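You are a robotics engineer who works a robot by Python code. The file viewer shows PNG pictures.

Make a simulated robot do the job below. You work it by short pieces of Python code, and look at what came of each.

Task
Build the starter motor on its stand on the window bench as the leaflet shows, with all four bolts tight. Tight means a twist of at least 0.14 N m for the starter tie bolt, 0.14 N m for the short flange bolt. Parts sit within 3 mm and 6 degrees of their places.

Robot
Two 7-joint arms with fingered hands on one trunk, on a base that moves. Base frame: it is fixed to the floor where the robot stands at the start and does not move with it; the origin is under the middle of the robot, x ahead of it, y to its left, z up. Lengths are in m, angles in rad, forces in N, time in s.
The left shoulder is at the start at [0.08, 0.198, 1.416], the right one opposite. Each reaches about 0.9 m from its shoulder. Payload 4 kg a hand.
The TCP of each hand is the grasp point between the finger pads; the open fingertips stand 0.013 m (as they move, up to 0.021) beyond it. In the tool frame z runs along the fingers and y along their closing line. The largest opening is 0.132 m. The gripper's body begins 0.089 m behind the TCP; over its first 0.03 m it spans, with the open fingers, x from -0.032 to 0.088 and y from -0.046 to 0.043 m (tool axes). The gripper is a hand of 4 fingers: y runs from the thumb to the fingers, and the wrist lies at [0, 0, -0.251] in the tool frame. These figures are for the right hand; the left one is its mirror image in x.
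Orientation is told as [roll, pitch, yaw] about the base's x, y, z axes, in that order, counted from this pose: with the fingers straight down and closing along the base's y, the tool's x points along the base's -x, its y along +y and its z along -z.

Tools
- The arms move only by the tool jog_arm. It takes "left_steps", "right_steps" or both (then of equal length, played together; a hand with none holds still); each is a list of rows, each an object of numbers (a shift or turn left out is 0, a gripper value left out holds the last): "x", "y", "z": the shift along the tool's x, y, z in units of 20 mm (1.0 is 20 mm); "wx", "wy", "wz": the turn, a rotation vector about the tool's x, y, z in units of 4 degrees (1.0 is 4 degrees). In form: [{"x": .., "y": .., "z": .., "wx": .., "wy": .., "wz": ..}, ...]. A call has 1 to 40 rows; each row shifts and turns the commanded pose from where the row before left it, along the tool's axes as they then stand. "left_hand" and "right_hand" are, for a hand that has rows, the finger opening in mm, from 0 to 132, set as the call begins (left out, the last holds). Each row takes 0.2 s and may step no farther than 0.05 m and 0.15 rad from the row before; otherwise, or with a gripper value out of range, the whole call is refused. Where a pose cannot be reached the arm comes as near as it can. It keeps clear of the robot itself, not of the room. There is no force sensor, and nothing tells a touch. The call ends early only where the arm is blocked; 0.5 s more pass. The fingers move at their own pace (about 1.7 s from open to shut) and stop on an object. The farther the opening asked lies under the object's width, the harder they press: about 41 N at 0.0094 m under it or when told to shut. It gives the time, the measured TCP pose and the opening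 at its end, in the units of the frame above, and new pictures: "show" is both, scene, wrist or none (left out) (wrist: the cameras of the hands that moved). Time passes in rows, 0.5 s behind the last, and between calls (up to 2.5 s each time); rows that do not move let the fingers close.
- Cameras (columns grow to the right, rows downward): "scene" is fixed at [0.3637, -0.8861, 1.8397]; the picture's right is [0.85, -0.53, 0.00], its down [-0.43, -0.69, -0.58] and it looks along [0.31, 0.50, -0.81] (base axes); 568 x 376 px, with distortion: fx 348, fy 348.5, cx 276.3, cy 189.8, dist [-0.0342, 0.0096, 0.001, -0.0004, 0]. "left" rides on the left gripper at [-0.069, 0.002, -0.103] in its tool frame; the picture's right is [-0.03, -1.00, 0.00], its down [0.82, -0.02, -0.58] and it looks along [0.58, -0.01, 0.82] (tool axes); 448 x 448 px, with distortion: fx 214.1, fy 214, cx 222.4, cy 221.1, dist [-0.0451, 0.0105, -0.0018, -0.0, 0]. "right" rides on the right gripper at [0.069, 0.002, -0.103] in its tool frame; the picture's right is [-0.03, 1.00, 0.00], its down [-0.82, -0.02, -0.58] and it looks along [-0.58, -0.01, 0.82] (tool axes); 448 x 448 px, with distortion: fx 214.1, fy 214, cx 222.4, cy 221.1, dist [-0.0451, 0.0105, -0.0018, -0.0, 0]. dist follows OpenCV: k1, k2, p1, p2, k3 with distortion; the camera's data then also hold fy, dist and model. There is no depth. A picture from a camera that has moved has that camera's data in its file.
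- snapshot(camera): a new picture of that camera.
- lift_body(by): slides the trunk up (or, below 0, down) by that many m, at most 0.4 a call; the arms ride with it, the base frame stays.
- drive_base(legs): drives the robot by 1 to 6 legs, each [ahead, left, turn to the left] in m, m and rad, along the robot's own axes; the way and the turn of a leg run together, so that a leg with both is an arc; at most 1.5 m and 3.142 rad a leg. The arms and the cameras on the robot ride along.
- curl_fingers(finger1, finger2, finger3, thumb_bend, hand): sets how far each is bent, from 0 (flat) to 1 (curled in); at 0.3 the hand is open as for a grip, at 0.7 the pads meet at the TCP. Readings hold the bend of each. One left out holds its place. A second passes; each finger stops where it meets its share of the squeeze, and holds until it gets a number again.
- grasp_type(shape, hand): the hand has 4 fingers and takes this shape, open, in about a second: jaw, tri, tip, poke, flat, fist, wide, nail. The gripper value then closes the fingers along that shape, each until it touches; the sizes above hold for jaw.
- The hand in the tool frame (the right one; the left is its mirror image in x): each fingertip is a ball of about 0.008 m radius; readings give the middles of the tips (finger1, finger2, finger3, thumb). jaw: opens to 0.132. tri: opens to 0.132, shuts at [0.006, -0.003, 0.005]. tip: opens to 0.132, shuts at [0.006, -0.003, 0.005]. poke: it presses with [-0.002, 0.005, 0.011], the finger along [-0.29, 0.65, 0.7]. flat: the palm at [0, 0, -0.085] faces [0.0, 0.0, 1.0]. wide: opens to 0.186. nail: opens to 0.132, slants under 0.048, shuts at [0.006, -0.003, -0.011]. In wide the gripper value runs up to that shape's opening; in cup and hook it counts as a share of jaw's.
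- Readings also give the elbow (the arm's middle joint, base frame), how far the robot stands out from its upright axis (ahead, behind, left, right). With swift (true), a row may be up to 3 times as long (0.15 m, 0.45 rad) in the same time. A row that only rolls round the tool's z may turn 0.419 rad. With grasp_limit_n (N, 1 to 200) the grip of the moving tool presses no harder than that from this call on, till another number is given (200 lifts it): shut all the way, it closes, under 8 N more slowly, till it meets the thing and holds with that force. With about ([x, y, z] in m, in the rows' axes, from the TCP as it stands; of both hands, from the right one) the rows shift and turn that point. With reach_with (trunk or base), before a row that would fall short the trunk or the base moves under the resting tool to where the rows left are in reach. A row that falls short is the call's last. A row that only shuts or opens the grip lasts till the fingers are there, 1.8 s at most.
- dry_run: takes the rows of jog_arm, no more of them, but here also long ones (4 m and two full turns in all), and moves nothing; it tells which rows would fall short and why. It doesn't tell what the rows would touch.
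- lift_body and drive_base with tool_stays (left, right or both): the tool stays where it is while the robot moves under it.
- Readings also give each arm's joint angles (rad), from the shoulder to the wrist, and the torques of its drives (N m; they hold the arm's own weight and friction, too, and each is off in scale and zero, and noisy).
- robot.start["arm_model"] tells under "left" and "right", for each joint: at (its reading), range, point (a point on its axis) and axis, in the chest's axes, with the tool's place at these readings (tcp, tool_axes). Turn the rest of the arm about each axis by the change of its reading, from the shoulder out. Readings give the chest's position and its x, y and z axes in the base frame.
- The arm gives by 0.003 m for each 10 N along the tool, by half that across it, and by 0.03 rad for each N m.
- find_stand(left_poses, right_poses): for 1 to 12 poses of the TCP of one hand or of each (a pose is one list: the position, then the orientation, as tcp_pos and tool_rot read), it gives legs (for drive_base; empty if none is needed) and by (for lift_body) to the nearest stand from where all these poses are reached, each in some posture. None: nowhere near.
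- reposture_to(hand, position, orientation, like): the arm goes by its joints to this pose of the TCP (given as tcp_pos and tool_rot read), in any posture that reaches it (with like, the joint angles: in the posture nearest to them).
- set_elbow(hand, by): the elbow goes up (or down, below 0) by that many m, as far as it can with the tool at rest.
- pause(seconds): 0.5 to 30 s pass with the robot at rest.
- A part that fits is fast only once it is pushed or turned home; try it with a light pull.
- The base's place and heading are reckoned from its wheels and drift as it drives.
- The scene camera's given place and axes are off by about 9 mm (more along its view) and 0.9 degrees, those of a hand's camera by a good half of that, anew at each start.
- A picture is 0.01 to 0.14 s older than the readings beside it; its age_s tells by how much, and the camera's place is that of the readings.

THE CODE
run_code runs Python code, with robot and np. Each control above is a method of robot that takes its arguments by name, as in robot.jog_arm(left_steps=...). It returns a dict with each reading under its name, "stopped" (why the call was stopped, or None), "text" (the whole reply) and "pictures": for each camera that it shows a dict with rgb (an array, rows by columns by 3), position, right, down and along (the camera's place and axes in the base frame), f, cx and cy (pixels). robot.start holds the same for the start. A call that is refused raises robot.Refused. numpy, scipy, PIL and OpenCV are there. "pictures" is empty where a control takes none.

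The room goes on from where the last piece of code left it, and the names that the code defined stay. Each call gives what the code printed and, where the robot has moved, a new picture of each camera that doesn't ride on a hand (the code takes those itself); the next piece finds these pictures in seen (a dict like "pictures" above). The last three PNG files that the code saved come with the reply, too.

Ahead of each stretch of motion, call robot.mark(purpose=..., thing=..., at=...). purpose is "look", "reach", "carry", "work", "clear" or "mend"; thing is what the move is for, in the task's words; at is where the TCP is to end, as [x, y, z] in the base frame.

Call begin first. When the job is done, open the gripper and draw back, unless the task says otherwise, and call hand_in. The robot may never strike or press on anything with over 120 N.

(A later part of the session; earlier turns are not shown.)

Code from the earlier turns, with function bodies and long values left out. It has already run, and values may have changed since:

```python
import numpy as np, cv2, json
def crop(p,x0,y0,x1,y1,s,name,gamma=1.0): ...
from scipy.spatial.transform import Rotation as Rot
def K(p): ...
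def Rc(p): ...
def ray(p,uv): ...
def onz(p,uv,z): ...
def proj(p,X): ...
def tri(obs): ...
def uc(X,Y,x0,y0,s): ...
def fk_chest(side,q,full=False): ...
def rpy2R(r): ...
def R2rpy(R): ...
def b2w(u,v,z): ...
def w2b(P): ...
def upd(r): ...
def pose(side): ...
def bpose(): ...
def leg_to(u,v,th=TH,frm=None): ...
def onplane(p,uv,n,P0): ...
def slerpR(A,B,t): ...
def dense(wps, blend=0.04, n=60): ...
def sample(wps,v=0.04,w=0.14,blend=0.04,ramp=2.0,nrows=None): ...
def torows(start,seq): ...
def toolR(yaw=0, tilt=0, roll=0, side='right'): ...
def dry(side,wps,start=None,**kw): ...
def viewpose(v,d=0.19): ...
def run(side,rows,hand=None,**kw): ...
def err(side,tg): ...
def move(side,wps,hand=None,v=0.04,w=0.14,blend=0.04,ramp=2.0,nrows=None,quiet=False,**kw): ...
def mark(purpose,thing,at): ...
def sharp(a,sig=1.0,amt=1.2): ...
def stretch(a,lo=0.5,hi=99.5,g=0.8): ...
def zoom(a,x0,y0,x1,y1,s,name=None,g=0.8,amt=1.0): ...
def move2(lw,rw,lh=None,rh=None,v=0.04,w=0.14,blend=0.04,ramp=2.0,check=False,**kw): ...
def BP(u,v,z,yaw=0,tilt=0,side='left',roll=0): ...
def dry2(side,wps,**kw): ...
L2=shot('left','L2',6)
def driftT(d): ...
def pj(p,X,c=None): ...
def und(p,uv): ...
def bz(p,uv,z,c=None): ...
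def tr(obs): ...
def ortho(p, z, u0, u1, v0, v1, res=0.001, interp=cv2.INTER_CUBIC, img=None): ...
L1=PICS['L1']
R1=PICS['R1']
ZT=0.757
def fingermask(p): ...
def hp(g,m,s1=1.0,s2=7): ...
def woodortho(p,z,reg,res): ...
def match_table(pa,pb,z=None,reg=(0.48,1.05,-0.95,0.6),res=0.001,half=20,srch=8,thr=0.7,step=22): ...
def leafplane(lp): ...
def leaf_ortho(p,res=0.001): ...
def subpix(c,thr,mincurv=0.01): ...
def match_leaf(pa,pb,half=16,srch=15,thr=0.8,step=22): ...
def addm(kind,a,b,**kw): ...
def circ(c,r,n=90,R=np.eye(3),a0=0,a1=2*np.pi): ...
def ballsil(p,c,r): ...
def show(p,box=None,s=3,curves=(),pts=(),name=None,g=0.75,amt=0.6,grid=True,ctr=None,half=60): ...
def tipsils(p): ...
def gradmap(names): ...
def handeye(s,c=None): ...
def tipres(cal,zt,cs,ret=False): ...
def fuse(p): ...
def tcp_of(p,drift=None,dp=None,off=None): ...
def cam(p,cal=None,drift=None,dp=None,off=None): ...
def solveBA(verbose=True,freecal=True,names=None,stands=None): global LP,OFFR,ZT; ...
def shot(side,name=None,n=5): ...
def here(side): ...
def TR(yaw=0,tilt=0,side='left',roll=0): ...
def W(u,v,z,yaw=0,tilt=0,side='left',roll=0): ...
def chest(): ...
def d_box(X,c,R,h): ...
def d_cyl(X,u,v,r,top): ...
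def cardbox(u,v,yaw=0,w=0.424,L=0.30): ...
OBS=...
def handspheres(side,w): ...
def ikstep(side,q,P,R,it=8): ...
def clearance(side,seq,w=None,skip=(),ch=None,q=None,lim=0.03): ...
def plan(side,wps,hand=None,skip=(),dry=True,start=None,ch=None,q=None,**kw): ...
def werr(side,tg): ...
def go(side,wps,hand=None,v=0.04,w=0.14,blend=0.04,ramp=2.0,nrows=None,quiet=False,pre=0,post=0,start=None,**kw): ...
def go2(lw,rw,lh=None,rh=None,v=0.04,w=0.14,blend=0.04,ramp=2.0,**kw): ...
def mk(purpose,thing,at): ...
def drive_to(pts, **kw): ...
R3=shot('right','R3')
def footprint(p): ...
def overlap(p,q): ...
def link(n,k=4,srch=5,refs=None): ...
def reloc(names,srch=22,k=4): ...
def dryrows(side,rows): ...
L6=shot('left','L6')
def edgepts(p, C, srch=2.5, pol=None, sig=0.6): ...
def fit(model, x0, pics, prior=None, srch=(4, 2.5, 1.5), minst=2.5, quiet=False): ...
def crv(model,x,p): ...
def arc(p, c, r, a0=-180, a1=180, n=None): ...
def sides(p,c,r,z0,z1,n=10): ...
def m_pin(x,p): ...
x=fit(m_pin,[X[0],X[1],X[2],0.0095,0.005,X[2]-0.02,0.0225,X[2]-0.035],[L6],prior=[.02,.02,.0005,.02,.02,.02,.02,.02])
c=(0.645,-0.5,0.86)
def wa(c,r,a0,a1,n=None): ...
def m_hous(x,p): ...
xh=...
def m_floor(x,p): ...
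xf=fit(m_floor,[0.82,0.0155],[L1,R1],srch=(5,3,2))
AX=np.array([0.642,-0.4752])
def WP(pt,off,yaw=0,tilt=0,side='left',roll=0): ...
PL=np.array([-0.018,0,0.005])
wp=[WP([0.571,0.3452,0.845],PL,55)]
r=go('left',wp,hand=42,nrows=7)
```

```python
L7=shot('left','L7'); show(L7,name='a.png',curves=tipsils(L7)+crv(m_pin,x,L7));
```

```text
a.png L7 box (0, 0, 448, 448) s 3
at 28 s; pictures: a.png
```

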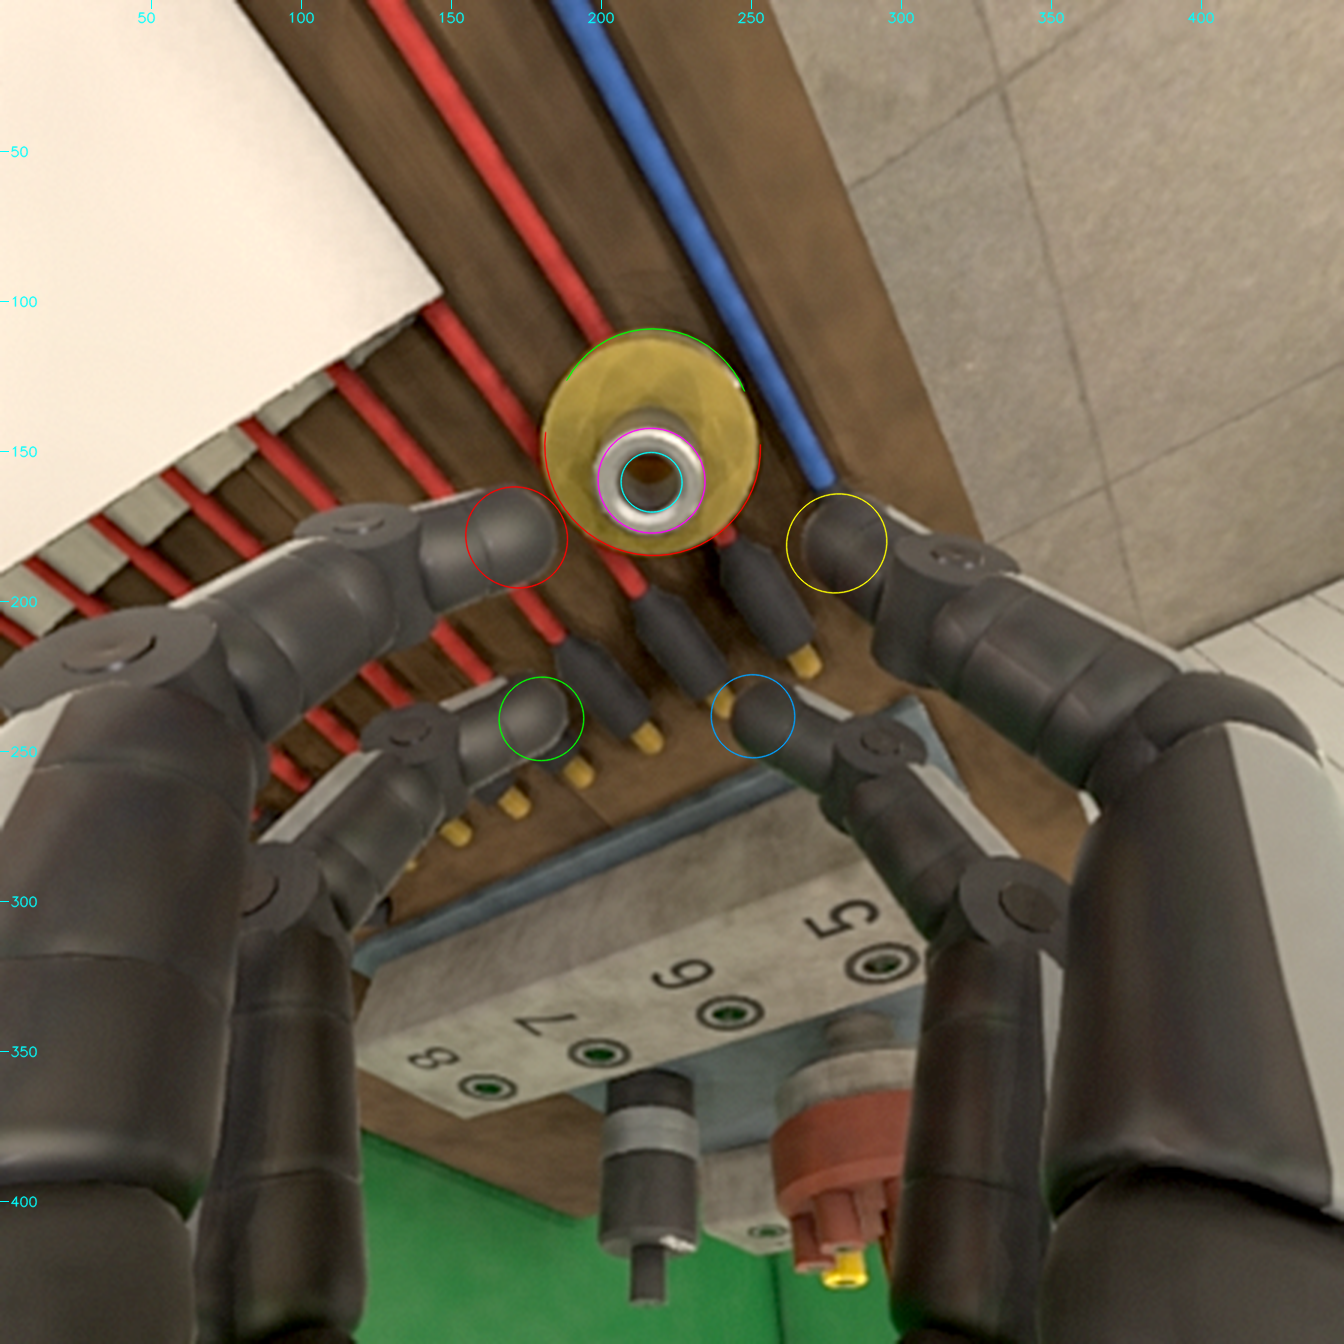

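```python
def curl(side,near=None,far=None,**kw):
    a={}
    if near is not None: a.update(finger1=float(near),thumb_bend=float(near))
    if far is not None: a.update(finger2=float(far),finger3=float(far))
    a.update(kw); r=upd(robot.curl_fingers(hand=side,**a)); print(side,'tips',r[side+'_fingertips'],'bend',r[side+'_bend'],'shape',r[side+'_shape'],'grip',r[side+'_grip_width'],'t',r['t']); return r
curl('left',0.56,0.3)
L8=shot('left','L8'); show(L8,name='a.png',curves=tipsils(L8)+crv(m_pin,x,L8))
x=fit(m_pin,x,[L6,L7])
```

```text
left tips [[-0.0179, 0.0312, 0.0054], [0.0185, 0.0707, 0.0063], [0.0179, -0.0706, 0.0062], [-0.0182, -0.0303, 0.0063]] bend [0.56, 0.32, 0.32, 0.57] shape fingers grip 0.0465 t 29.4
a.png L8 box (0, 0, 448, 448) s 3
fit [571.6 345.4 817.4  10.8   6.2 799.7  24.  784.6] +- [0.17 0.21 0.7  0.07 0.06 0.98 0.21 1.04] rms px 0.3 n 345
at 29 s; pictures: scene, a.png
```

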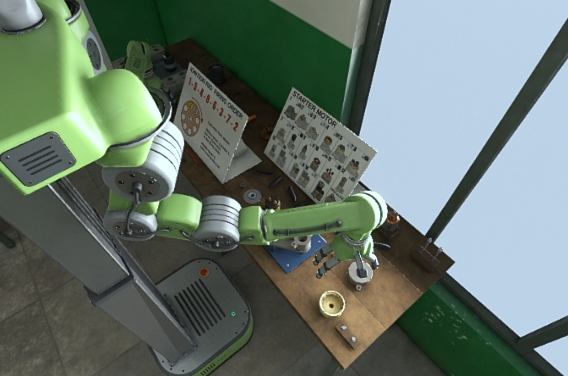

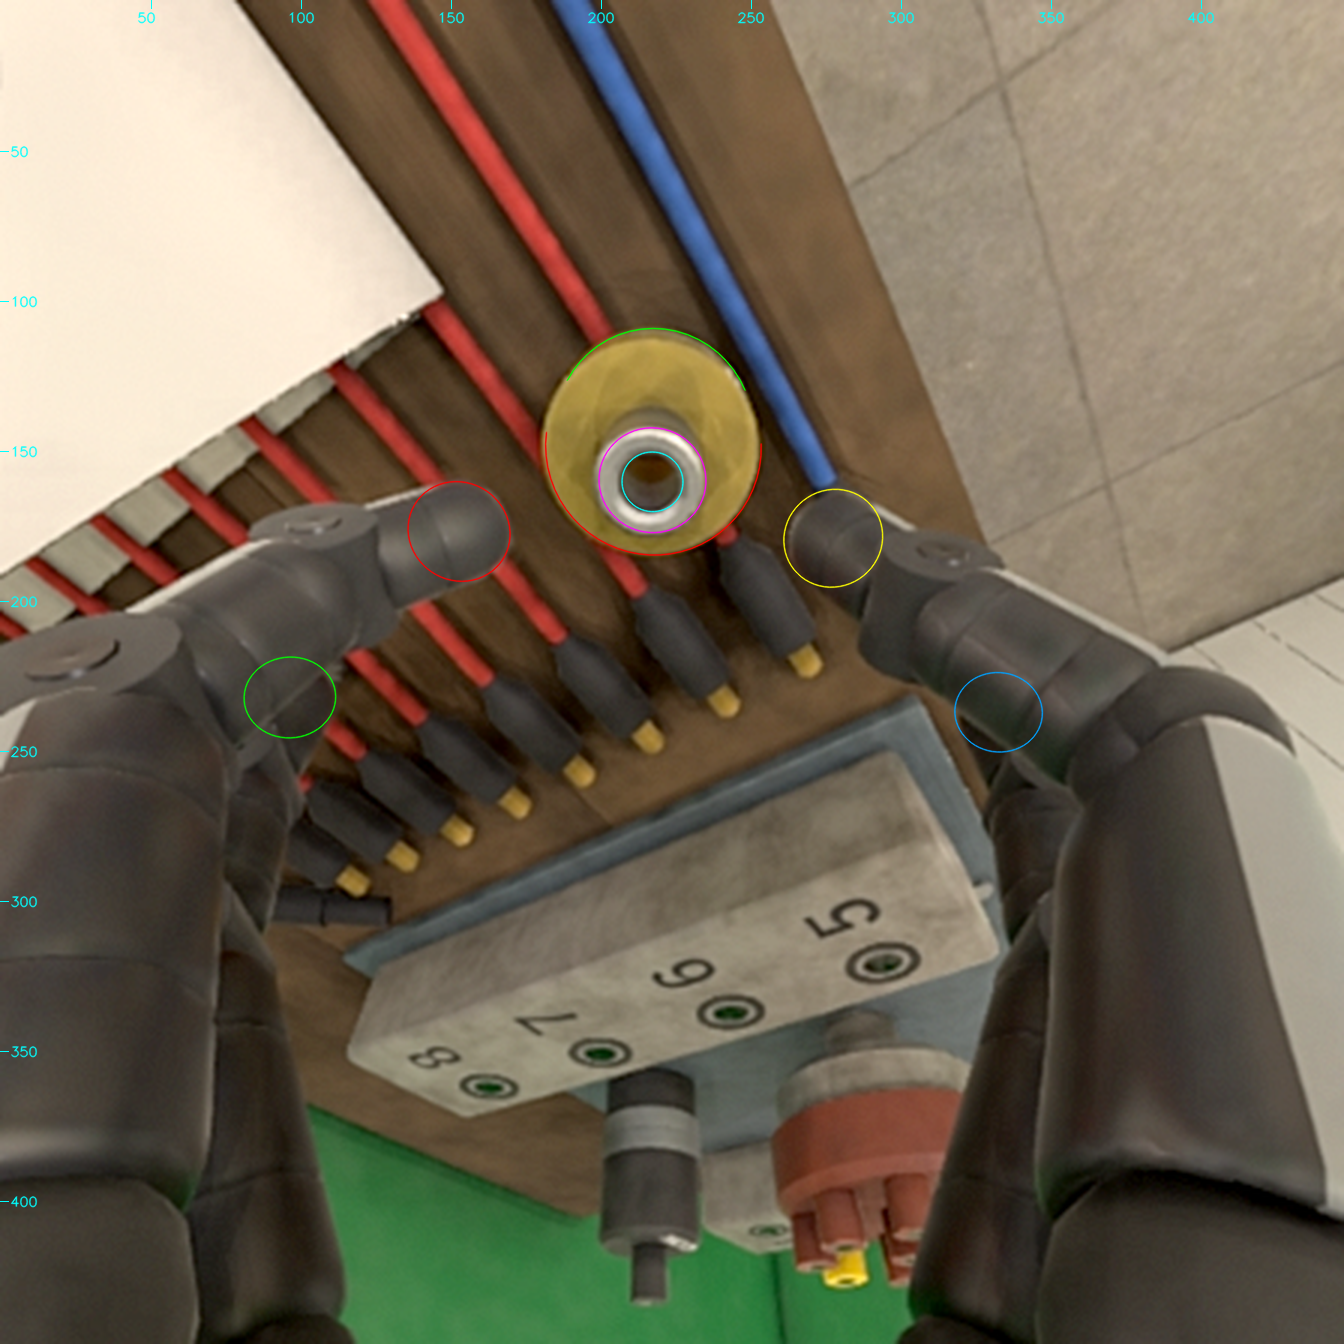

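```python
def toolpt(side,uv,xplane):
    o,R=handeye(side); d=R@und(L2,uv)[0]; return o+d*(xplane-o[0])/d[0]
for n,uv in [('.56 DIP',(302,522)),('.56 PIP',(65,657)),('.56 DIP t',(940,552)),('tip.62 DIP',(352,524)),('tip.62 PIP',(108,652)),('.3 DIP',(108,535)),('.3 PIP',(0,672))]:
    print(n,toolpt('left',uc(*uv,0,0,3),-0.0265))
for n,uv in [('tip far DIP',(410,732)),('tip far PIP',(255,890)),('.3 far DIP',(208,747)),('.3 far PIP',(175,915))]:
    print(n,toolpt('left',uc(*uv,0,0,3),0.0095))
PL=np.array([-0.018,0,0.0055]); PR=np.array([0.018,0,0.0055])
wp=[WP([0.5716,0.3454,0.813],PL,55)]
mk('reach','drive pinion',wp[-1][0])
r=go('left',wp,v=0.02)
```

```text
.56 DIP [-0.0265  0.0466 -0.0121]
.56 PIP [-0.0265  0.0541 -0.0446]
.56 DIP t [-0.0265 -0.0384 -0.016 ]
tip.62 DIP [-0.0265  0.0397 -0.0124]
tip.62 PIP [-0.0265  0.0507 -0.0436]
.3 DIP [-0.0265  0.0694 -0.0176]
.3 PIP [-0.0265  0.0581 -0.0473]
tip far DIP [ 0.0095  0.0387 -0.0132]
tip far PIP [ 0.0095  0.0487 -0.0441]
.3 far DIP [ 0.0095  0.0697 -0.0182]
.3 far PIP [ 0.0095  0.0566 -0.0481]
left 4 rows; at [0.582  0.3605 0.8185] err mm [0.  0.4 0. ] deg [0.08 0.15 0.03] grip 0.0464 q [1.033, 0.55, 0.098, 0.764, 2.628, 1.691, 0.984] t 30.7
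at 31 s; pictures: scene
```

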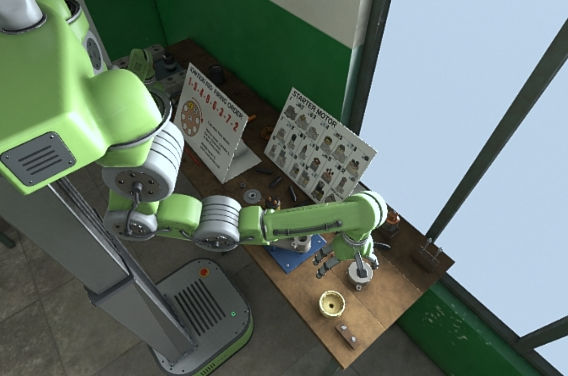

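```python
L9=shot('left','L9'); P,R=tcp_of(L9); print('pinch at',P+R@PL)
x2=fit(m_pin,x,[L9],prior=[.01,.01]+[1e-5]*6); print('pinion in tool',R.T@(x2[:3]-P))
show(L9,ctr=x[:3],half=90,s=6,name='a.png',curves=tipsils(L9)+crv(m_pin,x2,L9));
```

```text
pinch at [0.5716 0.3458 0.813 ]
fit [572.1 345.4 817.4  10.8   6.2 799.7  24.  784.6] +- [0.04 0.04 0.01 0.01 0.01 0.01 0.01 0.01] rms px 0.25 n 173
pinion in tool [-0.018   0.0006  0.0012]
a.png L9 box (125, 91, 305, 271) s 6
at 31 s; pictures: a.png
```

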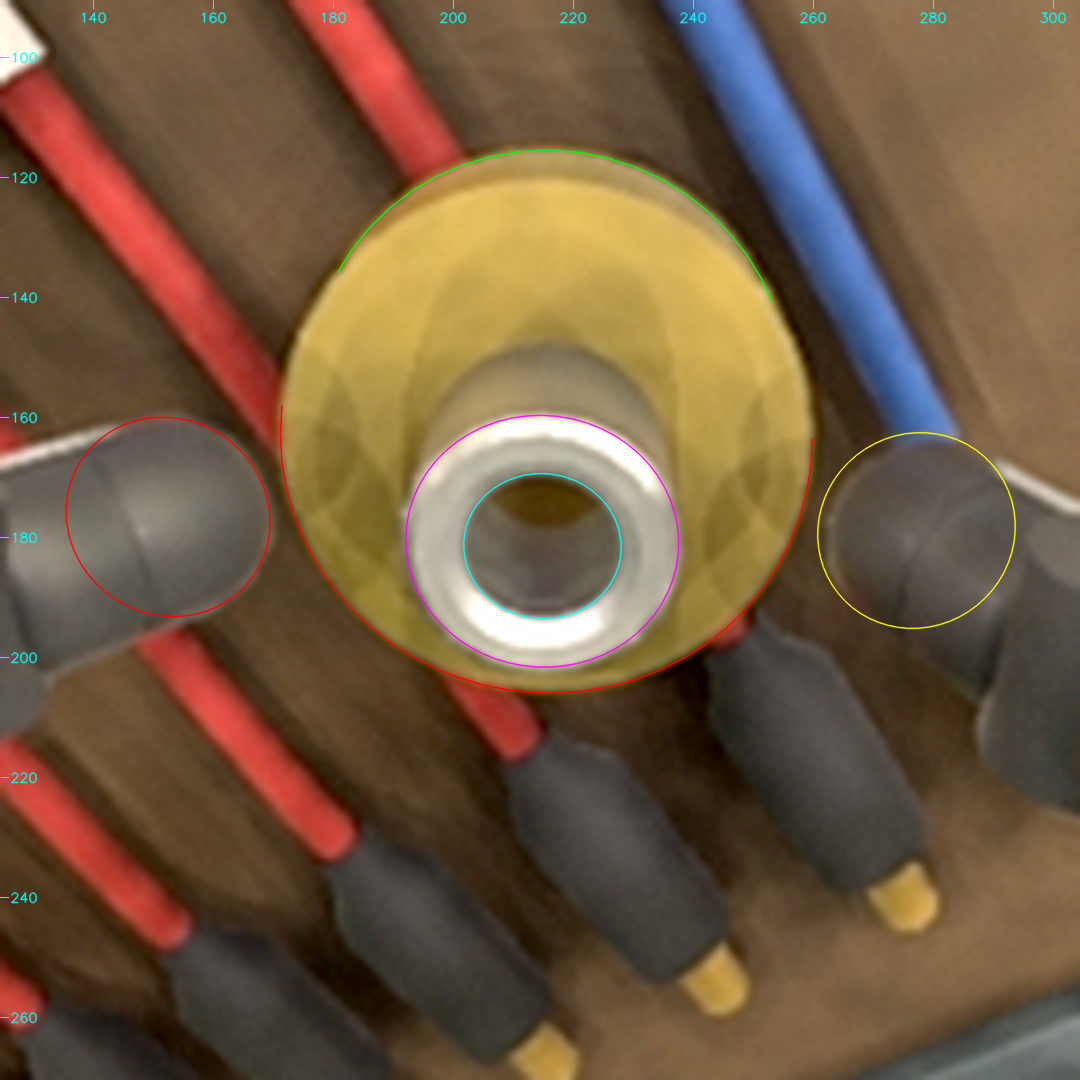

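```python
curl('left',0.70)
wp=[WP([0.566,0.343,0.86],PL,55)]
mk('carry','drive pinion',wp[-1][0])
r=go('left',wp,v=0.02); print(r['left_fingertips'],r['left_bend'])
```

```text
left tips [[-0.0181, 0.0264, 0.0112], [0.0179, 0.0737, 0.0049], [0.018, -0.0736, 0.0058], [-0.0183, -0.003, 0.0037]] bend [0.58, 0.3, 0.29, 0.72] shape fingers grip 0.0155 t 31.9
left 5 rows; at [0.577  0.3599 0.8655] err mm [ 0.7  2.1 -0. ] deg [0.25 0.01 0.07] grip 0.0155 q [1.038, 0.429, 0.244, 0.915, 2.517, 1.929, 0.867] t 33.2
[[-0.0179, 0.0286, 0.0105], [0.0179, 0.0737, 0.0049], [0.018, -0.0736, 0.0058], [-0.0183, -0.0013, 0.0002]] [0.56, 0.3, 0.29, 0.73]
at 33 s; pictures: scene
```

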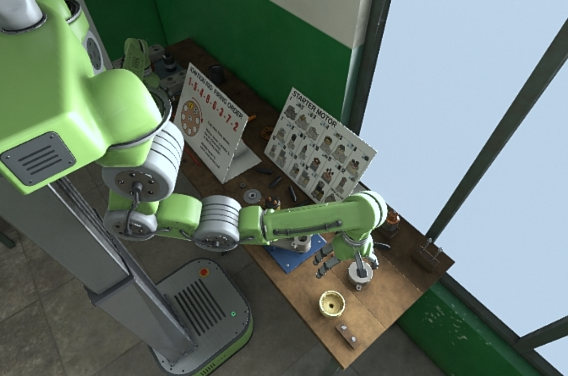

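```python
L10=shot('left','L10'); L10['nomatch']=True; P,R=tcp_of(L10)
def posed(local,x):
    # x: u,v,z of the part's origin and two small tilts; local(p-like camera position)->curves
    Rr=Rot.from_rotvec([x[3],x[4],0]).as_matrix(); return Rr,np.array(x[:3])
def held(fn):
    def model(x,p):
        Rr,t=posed(None,x); q={'_o':Rr.T@(cam(p)[0]-t)}; out=[]
        for c in fn(q,x[5:]):
            out.append((c[0]@Rr.T+t,c[1]) if isinstance(c,tuple) else c@Rr.T+t)
        return out
    return model
def sides(p,c,r,z0,z1,n=10):
    o=cam(p)[0] if '_o' not in p else p['_o']; d=np.hypot(o[0]-c[0],o[1]-c[1]); b=np.arctan2(o[1]-c[1],o[0]-c[0]); a=np.arccos(min(r/d,1))
    return [np.linspace([c[0]+r*np.cos(b+s*a),c[1]+r*np.sin(b+s*a),z0],[c[0]+r*np.cos(b+s*a),c[1]+r*np.sin(b+s*a),z1],n) for s in (-1,1)]
def f_pin(q,y): return [arc(q,(0,0,0),.0108,-60,60),arc(q,(0,0,0),.0108,120,240),arc(q,(0,0,0),.0062),arc(q,(0,0,-.0177),.024,150,210),arc(q,(0,0,-.0177),.024,-65,65),arc(q,(0,0,-.0328),.024,-50,50),arc(q,(0,0,-.0177),.0108,-50,50)]
x0=np.r_[P+R@np.array([-0.018,0,0.0012]),0,0]
xp=fit(held(f_pin),x0,[L10],prior=[.005,.005,.002,.1,.1]); print('in tool',R.T@(xp[:3]-P))
show(L10,ctr=xp[:3],half=90,s=6,name='a.png',curves=tipsils(L10)+crv(held(f_pin),xp,L10));
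```

```text
fit [564.6 342.8 868.1  19.5 -87.5] +- [ 0.22  0.19  0.57  7.54 11.42] rms px 0.42 n 85
in tool [-0.0211 -0.0004 -0.0027]
a.png L10 box (126, 89, 306, 269) s 6
at 33 s; pictures: a.png
```

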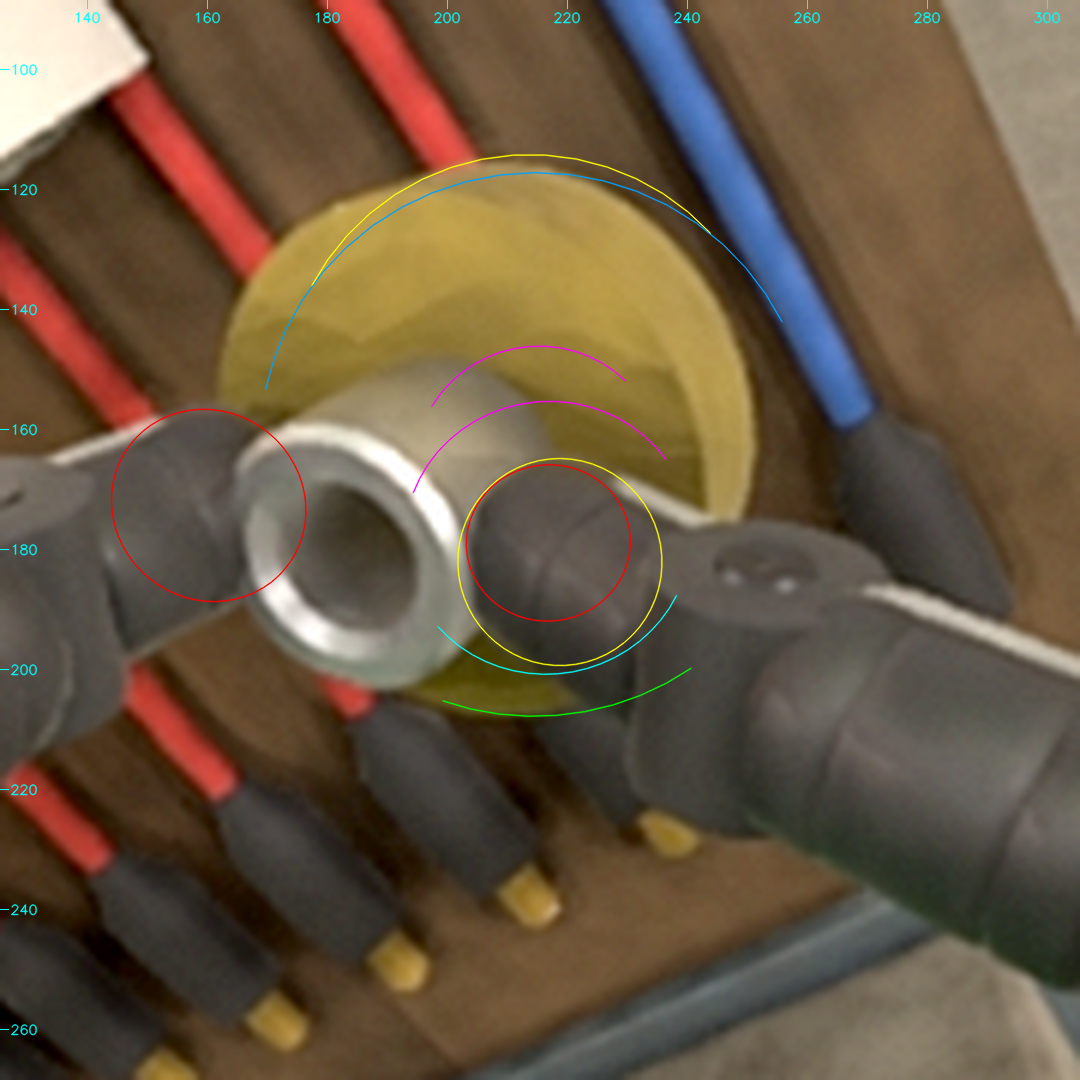

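```python
o,Rc_=cam(L10); d=Rc_@und(L10,(185.5,181))[0]; top=o+d*((0.865-o[2])/d[2])
def f_pin2(q,y): return [arc(q,(0,0,0),.0108),arc(q,(0,0,0),.0062),arc(q,(0,0,-.0177),.024,-100,50),arc(q,(0,0,-.0177),.0108,-60,60)]
best=None
for ang in (15,20,25):
    w=R@np.array([np.radians(ang),0,0])
    xp=fit(held(f_pin2),np.r_[top,w[:2]],[L10],prior=[.005,.005,.004,.2,.2],srch=(5,3,2,1.5))
print('in tool',R.T@(xp[:3]-P),'axis in tool',R.T@posed(None,xp)[0][:,2])
show(L10,ctr=xp[:3],half=90,s=6,name='a.png',curves=crv(held(f_pin2),xp,L10));
```

```text
fit [578.9 335.9 866.4 221.5 315.9] +- [ 0.12  0.11  0.33 11.73  8.72] rms px 0.33 n 141
fit [578.9 335.9 866.4 224.6 319. ] +- [ 0.13  0.11  0.34 11.66  8.76] rms px 0.33 n 140
fit [578.9 335.9 866.4 226.1 319.5] +- [ 0.13  0.11  0.34 11.54  8.68] rms px 0.33 n 140
in tool [-0.0186  0.0153 -0.0011] axis in tool [ 0.0009  0.3791 -0.9254]
a.png L10 box (93, 92, 273, 272) s 6
at 33 s; pictures: a.png
```

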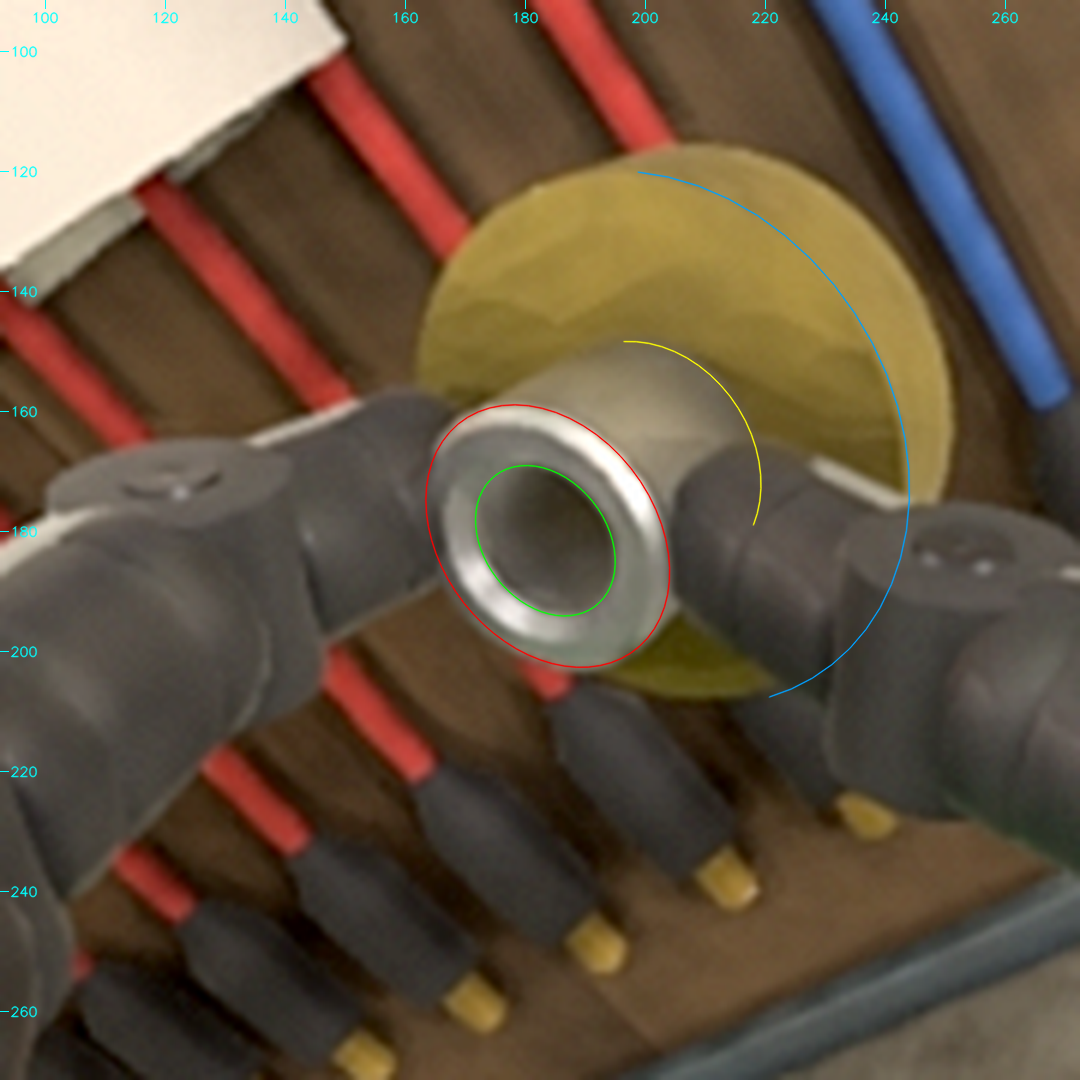

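```python
axT=np.array([0,0.379,-0.925]); topT=np.array([-0.0186,0.0153,-0.0011]); botT=topT-axT*0.0574
for roll in (11,-11):
    print(roll,TR(15,0,'left',roll)@axT)
roll=11 if (TR(15,0,'left',11)@axT)[2]>0.97 else -11
wp=[WP([0.562,0.338,ZT+0.02],botT,22,0,'left',roll),WP([0.562,0.338,ZT+0.003],botT,15,0,'left',roll)]
plan('left',wp,blend=0.01)
```

```text
11 [ 0.142  -0.5298  0.8357]
-11 [ 0.0506 -0.1889  0.9803]
left 8 rows; every row is in reach | close: {('hand', 'card'): (0.029, 9)} of 10 | ik 0.0002 [1.08 0.72 0.02 0.53 2.75 1.71 0.2 ]
at 33 s; pictures: scene
```

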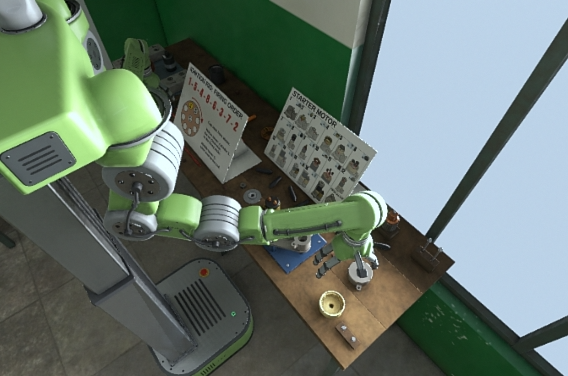

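```python
mk('mend','drive pinion',wp[-1][0])
go('left',wp,blend=0.01,v=0.015)
curl('left',0.3);
```

```text
left 8 rows; at [0.5794 0.3462 0.8165] err mm [ 0.3 -0.1  1.1] deg [-0.2  -0.13  0.1 ] grip 0.0154 q [1.089, 0.728, 0.021, 0.529, 2.759, 1.707, 0.194] t 35.2
left tips [[-0.0182, 0.0736, 0.0062], [0.0179, 0.0737, 0.0049], [0.018, -0.0736, 0.0058], [-0.017, -0.073, 0.0066]] bend [0.3, 0.3, 0.29, 0.31] shape fingers grip 0.1313 t 36.5
at 36 s; pictures: scene
```

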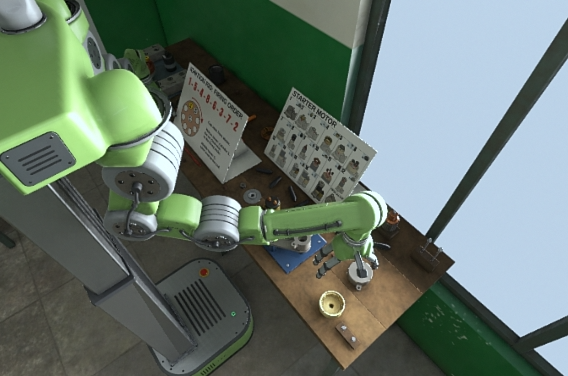

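```python
L11=shot('left','L11'); x0=x.copy(); x0[:2]=[0.563,0.335]
show(L11,name='a.png',curves=crv(m_pin,x0,L11));
```

```text
a.png L11 box (0, 0, 448, 448) s 3
at 36 s; pictures: a.png
```

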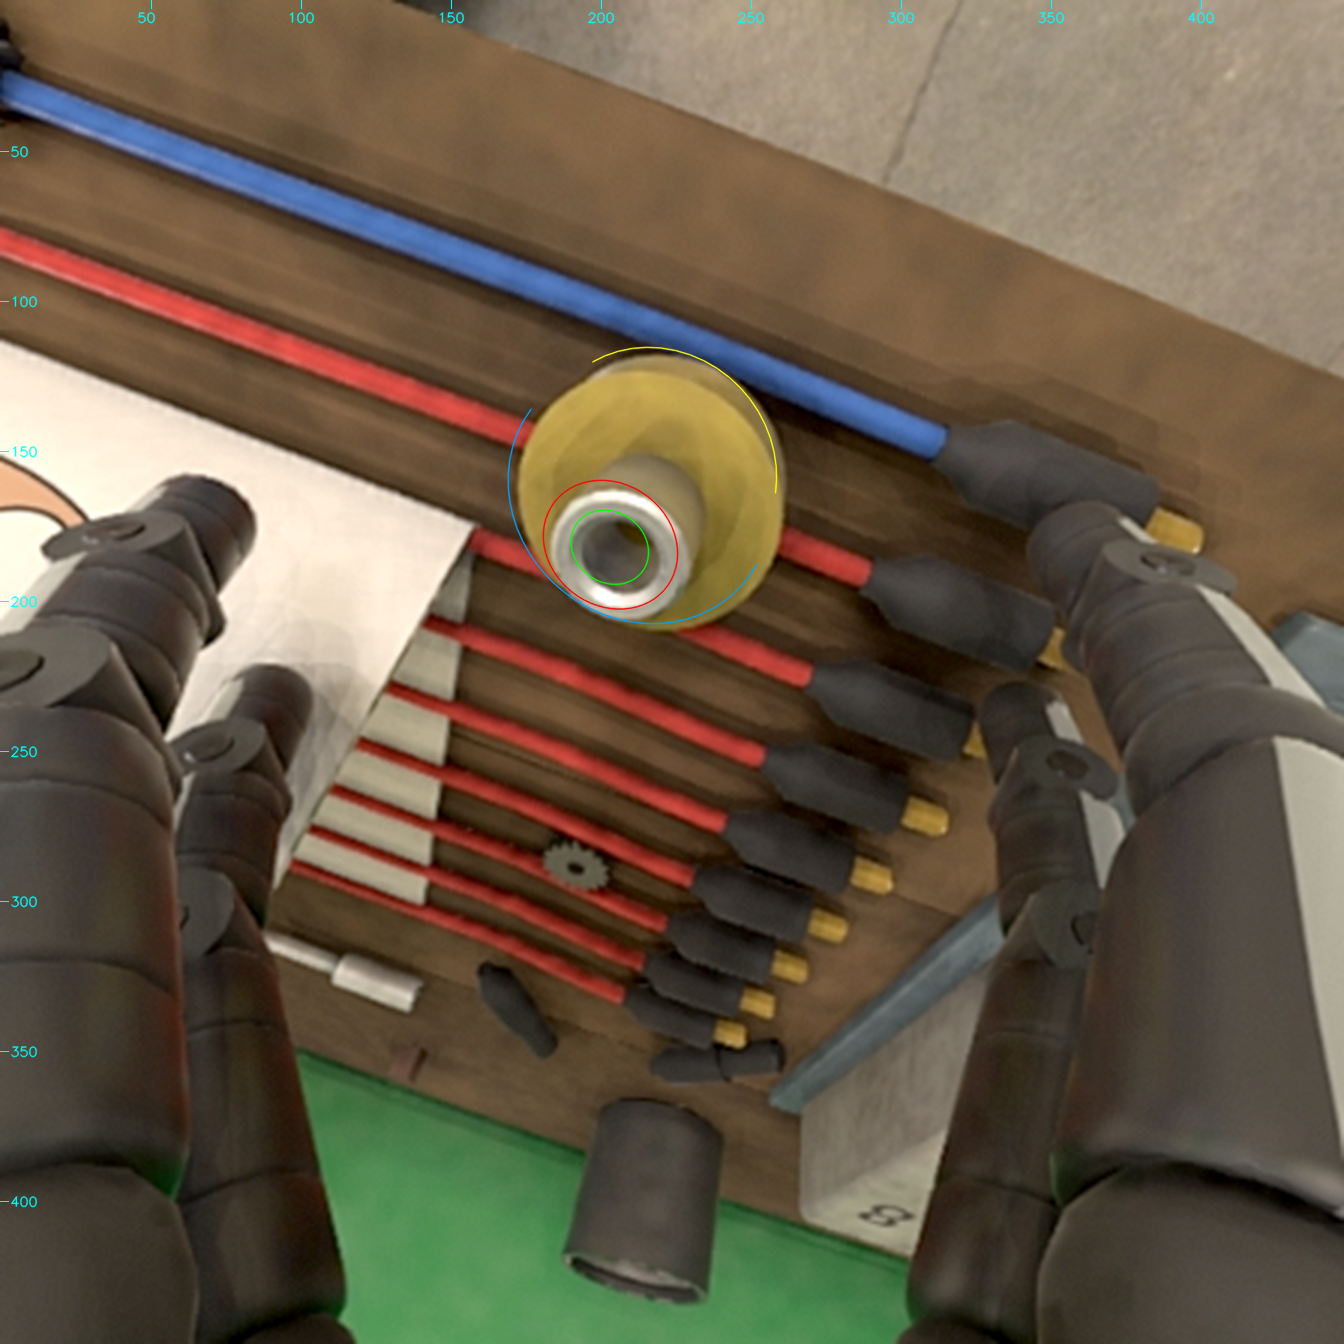

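```python
x=fit(m_pin,x0+np.r_[0.001,0.002,0,0,0,0,0,0],[L11],prior=[.01,.01]+[1e-5]*6)
FL=np.array([0.018,0,0.0055]); FR=np.array([-0.018,0,0.0055])
wp=[WP([x[0],x[1],0.8125],FL,15)]
plan('left',wp)
mk('reach','drive pinion',wp[-1][0])
go('left',wp,v=0.02,grasp_limit_n=16);
```

```text
fit [563.9 337.  817.4  10.8   6.2 799.7  24.  784.6] +- [0.05 0.05 0.01 0.01 0.01 0.01 0.01 0.01] rms px 0.36 n 170
left 4 rows; every row is in reach | close: {('hand', 'card'): (0.009, 0)} of 4 | ik 0.0003 [1.06 0.29 0.27 0.94 2.57 1.81 0.2 ]
left 4 rows; at [0.5468 0.3316 0.8176] err mm [ 0.3 -0.8 -0.4] deg [ 0.14  0.09 -0.28] grip 0.1331 q [1.065, 0.293, 0.264, 0.949, 2.573, 1.815, 0.195] t 37.7
at 38 s; pictures: scene
```

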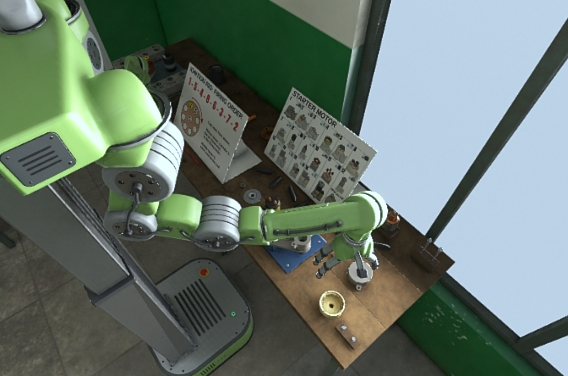

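```python
L12=shot('left','L12'); P,R=tcp_of(L12)
x2=fit(m_pin,x,[L12],prior=[.01,.01]+[1e-5]*6); print('pinion in tool',R.T@(x2[:3]-P))
x3=fit(m_pin,x,[L12],prior=[.01,.01,.01,1e-5,1e-5,.01,1e-5,.01]); print('pinion in tool',R.T@(x3[:3]-P))
show(L12,ctr=x[:3],half=90,s=6,name='a.png',curves=crv(m_pin,x2,L12));
```

```text
fit [563.4 337.1 817.4  10.8   6.2 799.7  24.  784.6] +- [0.07 0.06 0.01 0.01 0.01 0.01 0.01 0.01] rms px 0.36 n 172
pinion in tool [ 0.0175 -0.0011  0.0002]
fit [562.9 336.9 818.3  10.8   6.2 799.5  24.  785.4] +- [0.35 0.11 0.43 0.01 0.01 0.38 0.01 0.94] rms px 0.31 n 169
pinion in tool [ 0.0169 -0.0011 -0.0007]
a.png L12 box (126, 151, 306, 331) s 6
at 38 s; pictures: a.png
```

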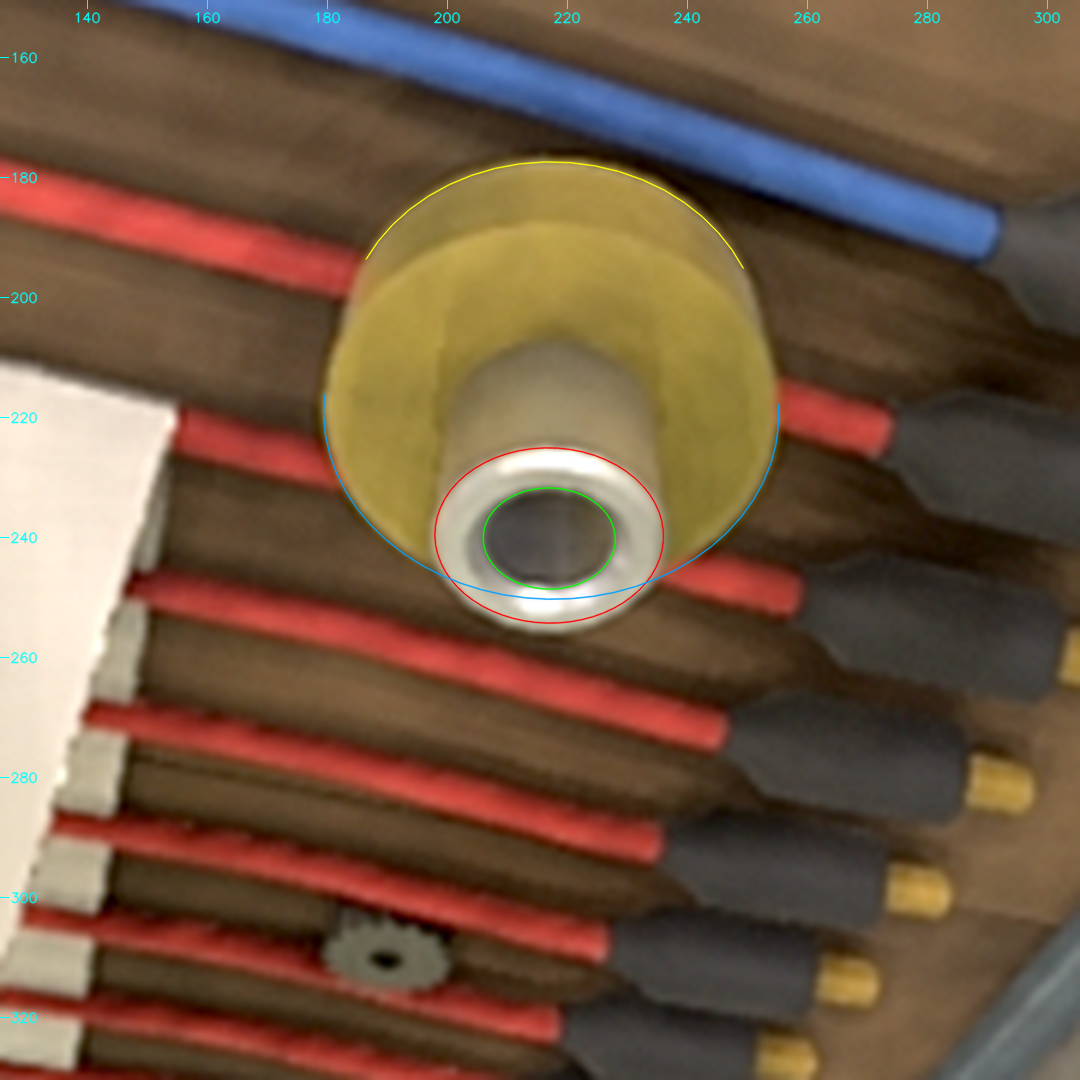

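```python
curl('left',far=0.67);
```

```text
left tips [[-0.0182, 0.0736, 0.0062], [0.0183, 0.041, 0.0117], [0.0173, -0.0426, 0.0114], [-0.0171, -0.0741, 0.0056]] bend [0.3, 0.48, 0.47, 0.31] shape fingers grip 0.1328 t 39.0
at 39 s; pictures: scene
```

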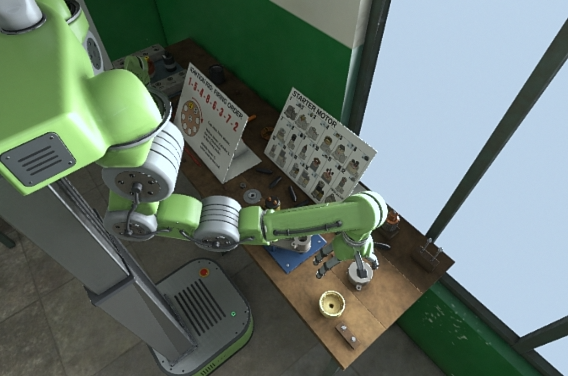

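```python
L13=shot('left','L13'); L13['nomatch']=True
show(L13,ctr=x[:3],half=90,s=6,name='a.png',curves=crv(m_pin,x2,L13)+tipsils(L13));
```

```text
a.png L13 box (126, 151, 306, 331) s 6
at 39 s; pictures: a.png
```

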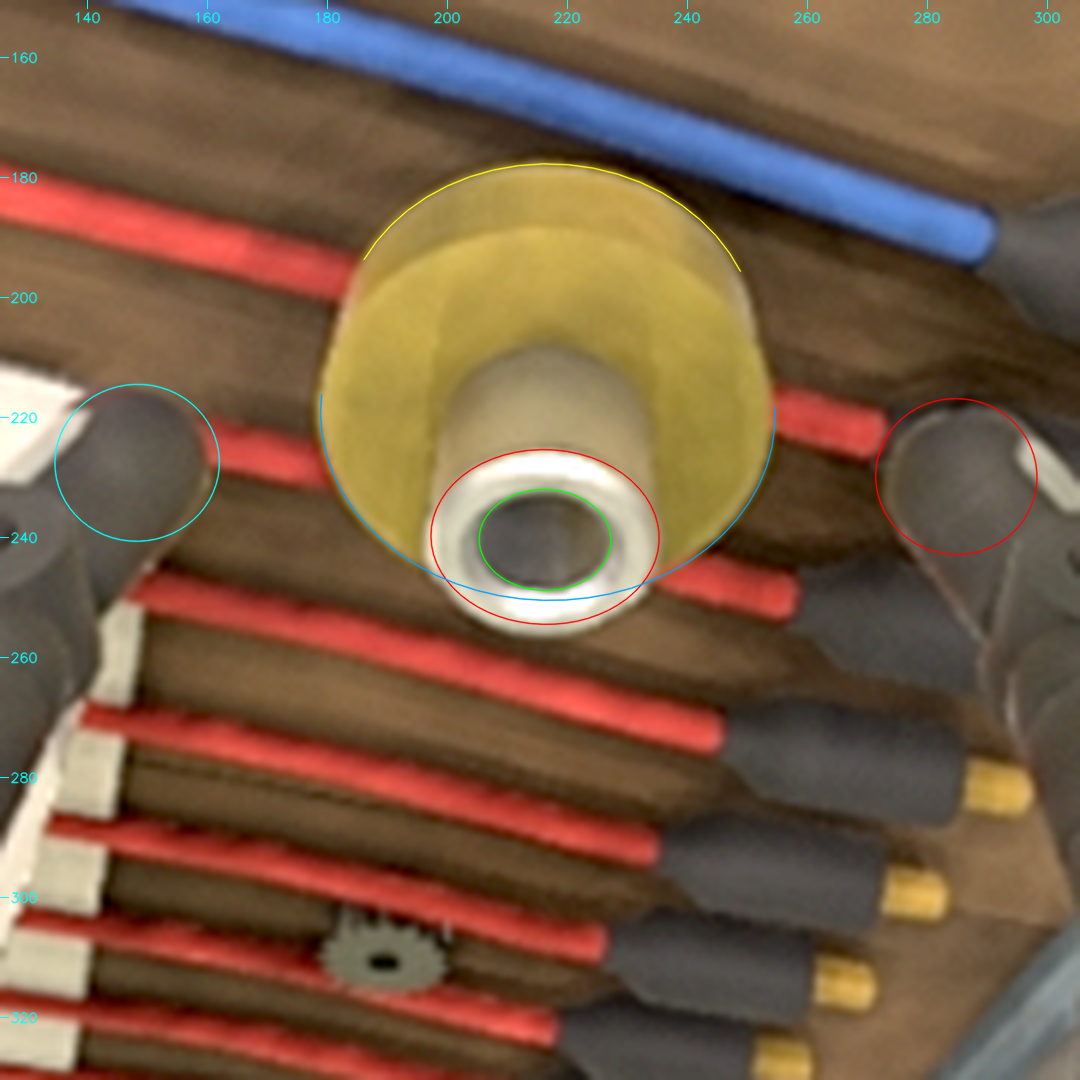

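```python
r=curl('left',far=0.67); print(r['text'][:300]); print(r['stopped'])
```

```text
left tips [[-0.0182, 0.0736, 0.0062], [0.0186, 0.0173, 0.0071], [0.0183, -0.0166, 0.007], [-0.0178, -0.0783, 0.0043]] bend [0.3, 0.64, 0.64, 0.31] shape fingers grip 0.1369 t 40.3
t: 40.3
left_tcp_pos: [0.5038, 0.3937, 0.8173]
left_tool_rot: [0.0, -0.001, -2.768]
left_grip_width: 0.1369
left_shape: fingers
left_bend: [0.3, 0.64, 0.64, 0.31]
left_fingertips: [[-0.0182, 0.0736, 0.0062], [0.0186, 0.0173, 0.0071], [0.0183, -0.0166, 0.007], [-0.0178, -0.0783, 0.0043]]
left_joint a
None
at 40 s; pictures: scene
```

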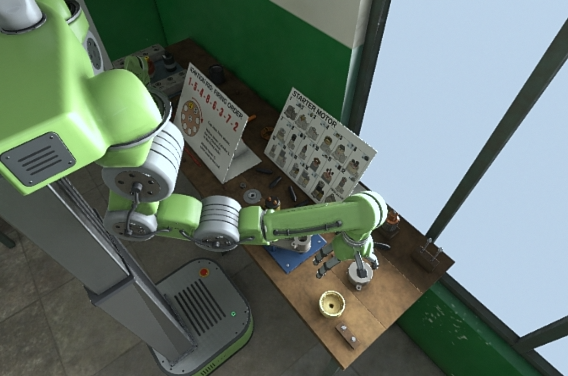

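```python
L13=shot('left','L13'); L13['nomatch']=True
show(L13,ctr=x[:3],half=90,s=6,name='a.png',curves=crv(m_pin,x2,L13)+tipsils(L13));
```

```text
a.png L13 box (125, 151, 305, 331) s 6
at 40 s; pictures: a.png
```

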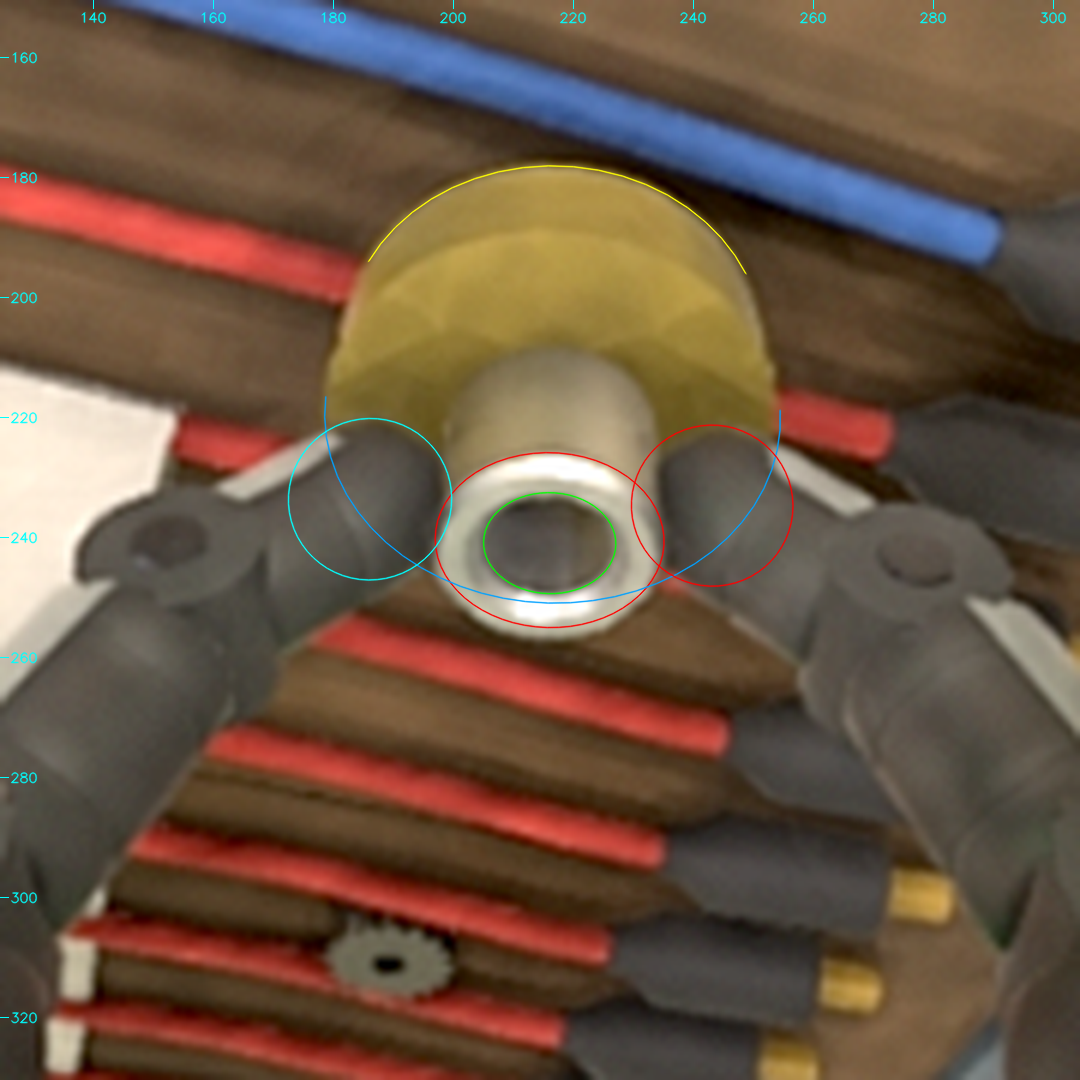

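```python
wp=[WP([0.562,0.330,0.85],FL,12)]
mk('carry','drive pinion',WP([*AX,0.864],FL,-30)[0])
r=go('left',wp,v=0.015); print(r['left_fingertips'])
L14=shot('left','L14'); L14['nomatch']=True;P,R=tcp_of(L14)
def f_pin(q,y): return [arc(q,(0,0,0),.0108,-60,60),arc(q,(0,0,0),.0108,120,240),arc(q,(0,0,0),.0062),arc(q,(0,0,-.0185),.024,-55,55),arc(q,(0,0,-.0332),.024,-55,55),arc(q,(0,0,-.0185),.0108,-50,50)]
xp=fit(held(f_pin),np.r_[P+R@np.array([0.0175,0,0.0]),0,0],[L14],prior=[.005,.005,.002,.1,.1]); print('in tool',R.T@(xp[:3]-P),R.T@posed(None,xp)[0][:,2])
show(L14,ctr=xp[:3],half=70,s=6,name='a.png',curves=crv(held(f_pin),xp,L14));
wp=[W(0.56,0.22,0.905,5),W(0.585,-0.12,0.92,-10),WP([AX[0],AX[1]+0.08,0.94],FL,-25),WP([*AX,0.932],FL,-30)]
plan('left',wp,blend=0.08)
```

```text
left 5 rows; at [0.5438 0.3267 0.8559] err mm [-0.6  0.5  0.4] deg [ 0.13 -0.19  0.15] grip 0.1376 q [1.066, 0.209, 0.375, 1.045, 2.491, 1.988, 0.061] t 41.7
[[-0.0182, 0.0736, 0.0062], [0.0189, 0.0158, 0.0067], [0.0181, -0.016, 0.0059], [-0.0177, -0.0785, 0.0043]]
fit [560.9 330.8 856.4  -3.5 -23.6] +- [0.28 0.09 0.36 7.86 6.64] rms px 0.31 n 151
in tool [ 0.0175 -0.0004 -0.0005] [-0.0185 -0.0099 -0.9998]
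a.png L14 box (145, 171, 285, 311) s 6
left 23 rows; every row is in reach | close: {} of 81 | ik 0.0002 [-0.9   0.34  0.34  1.14  2.29  2.31  1.09]
at 42 s; pictures: scene, a.png
```

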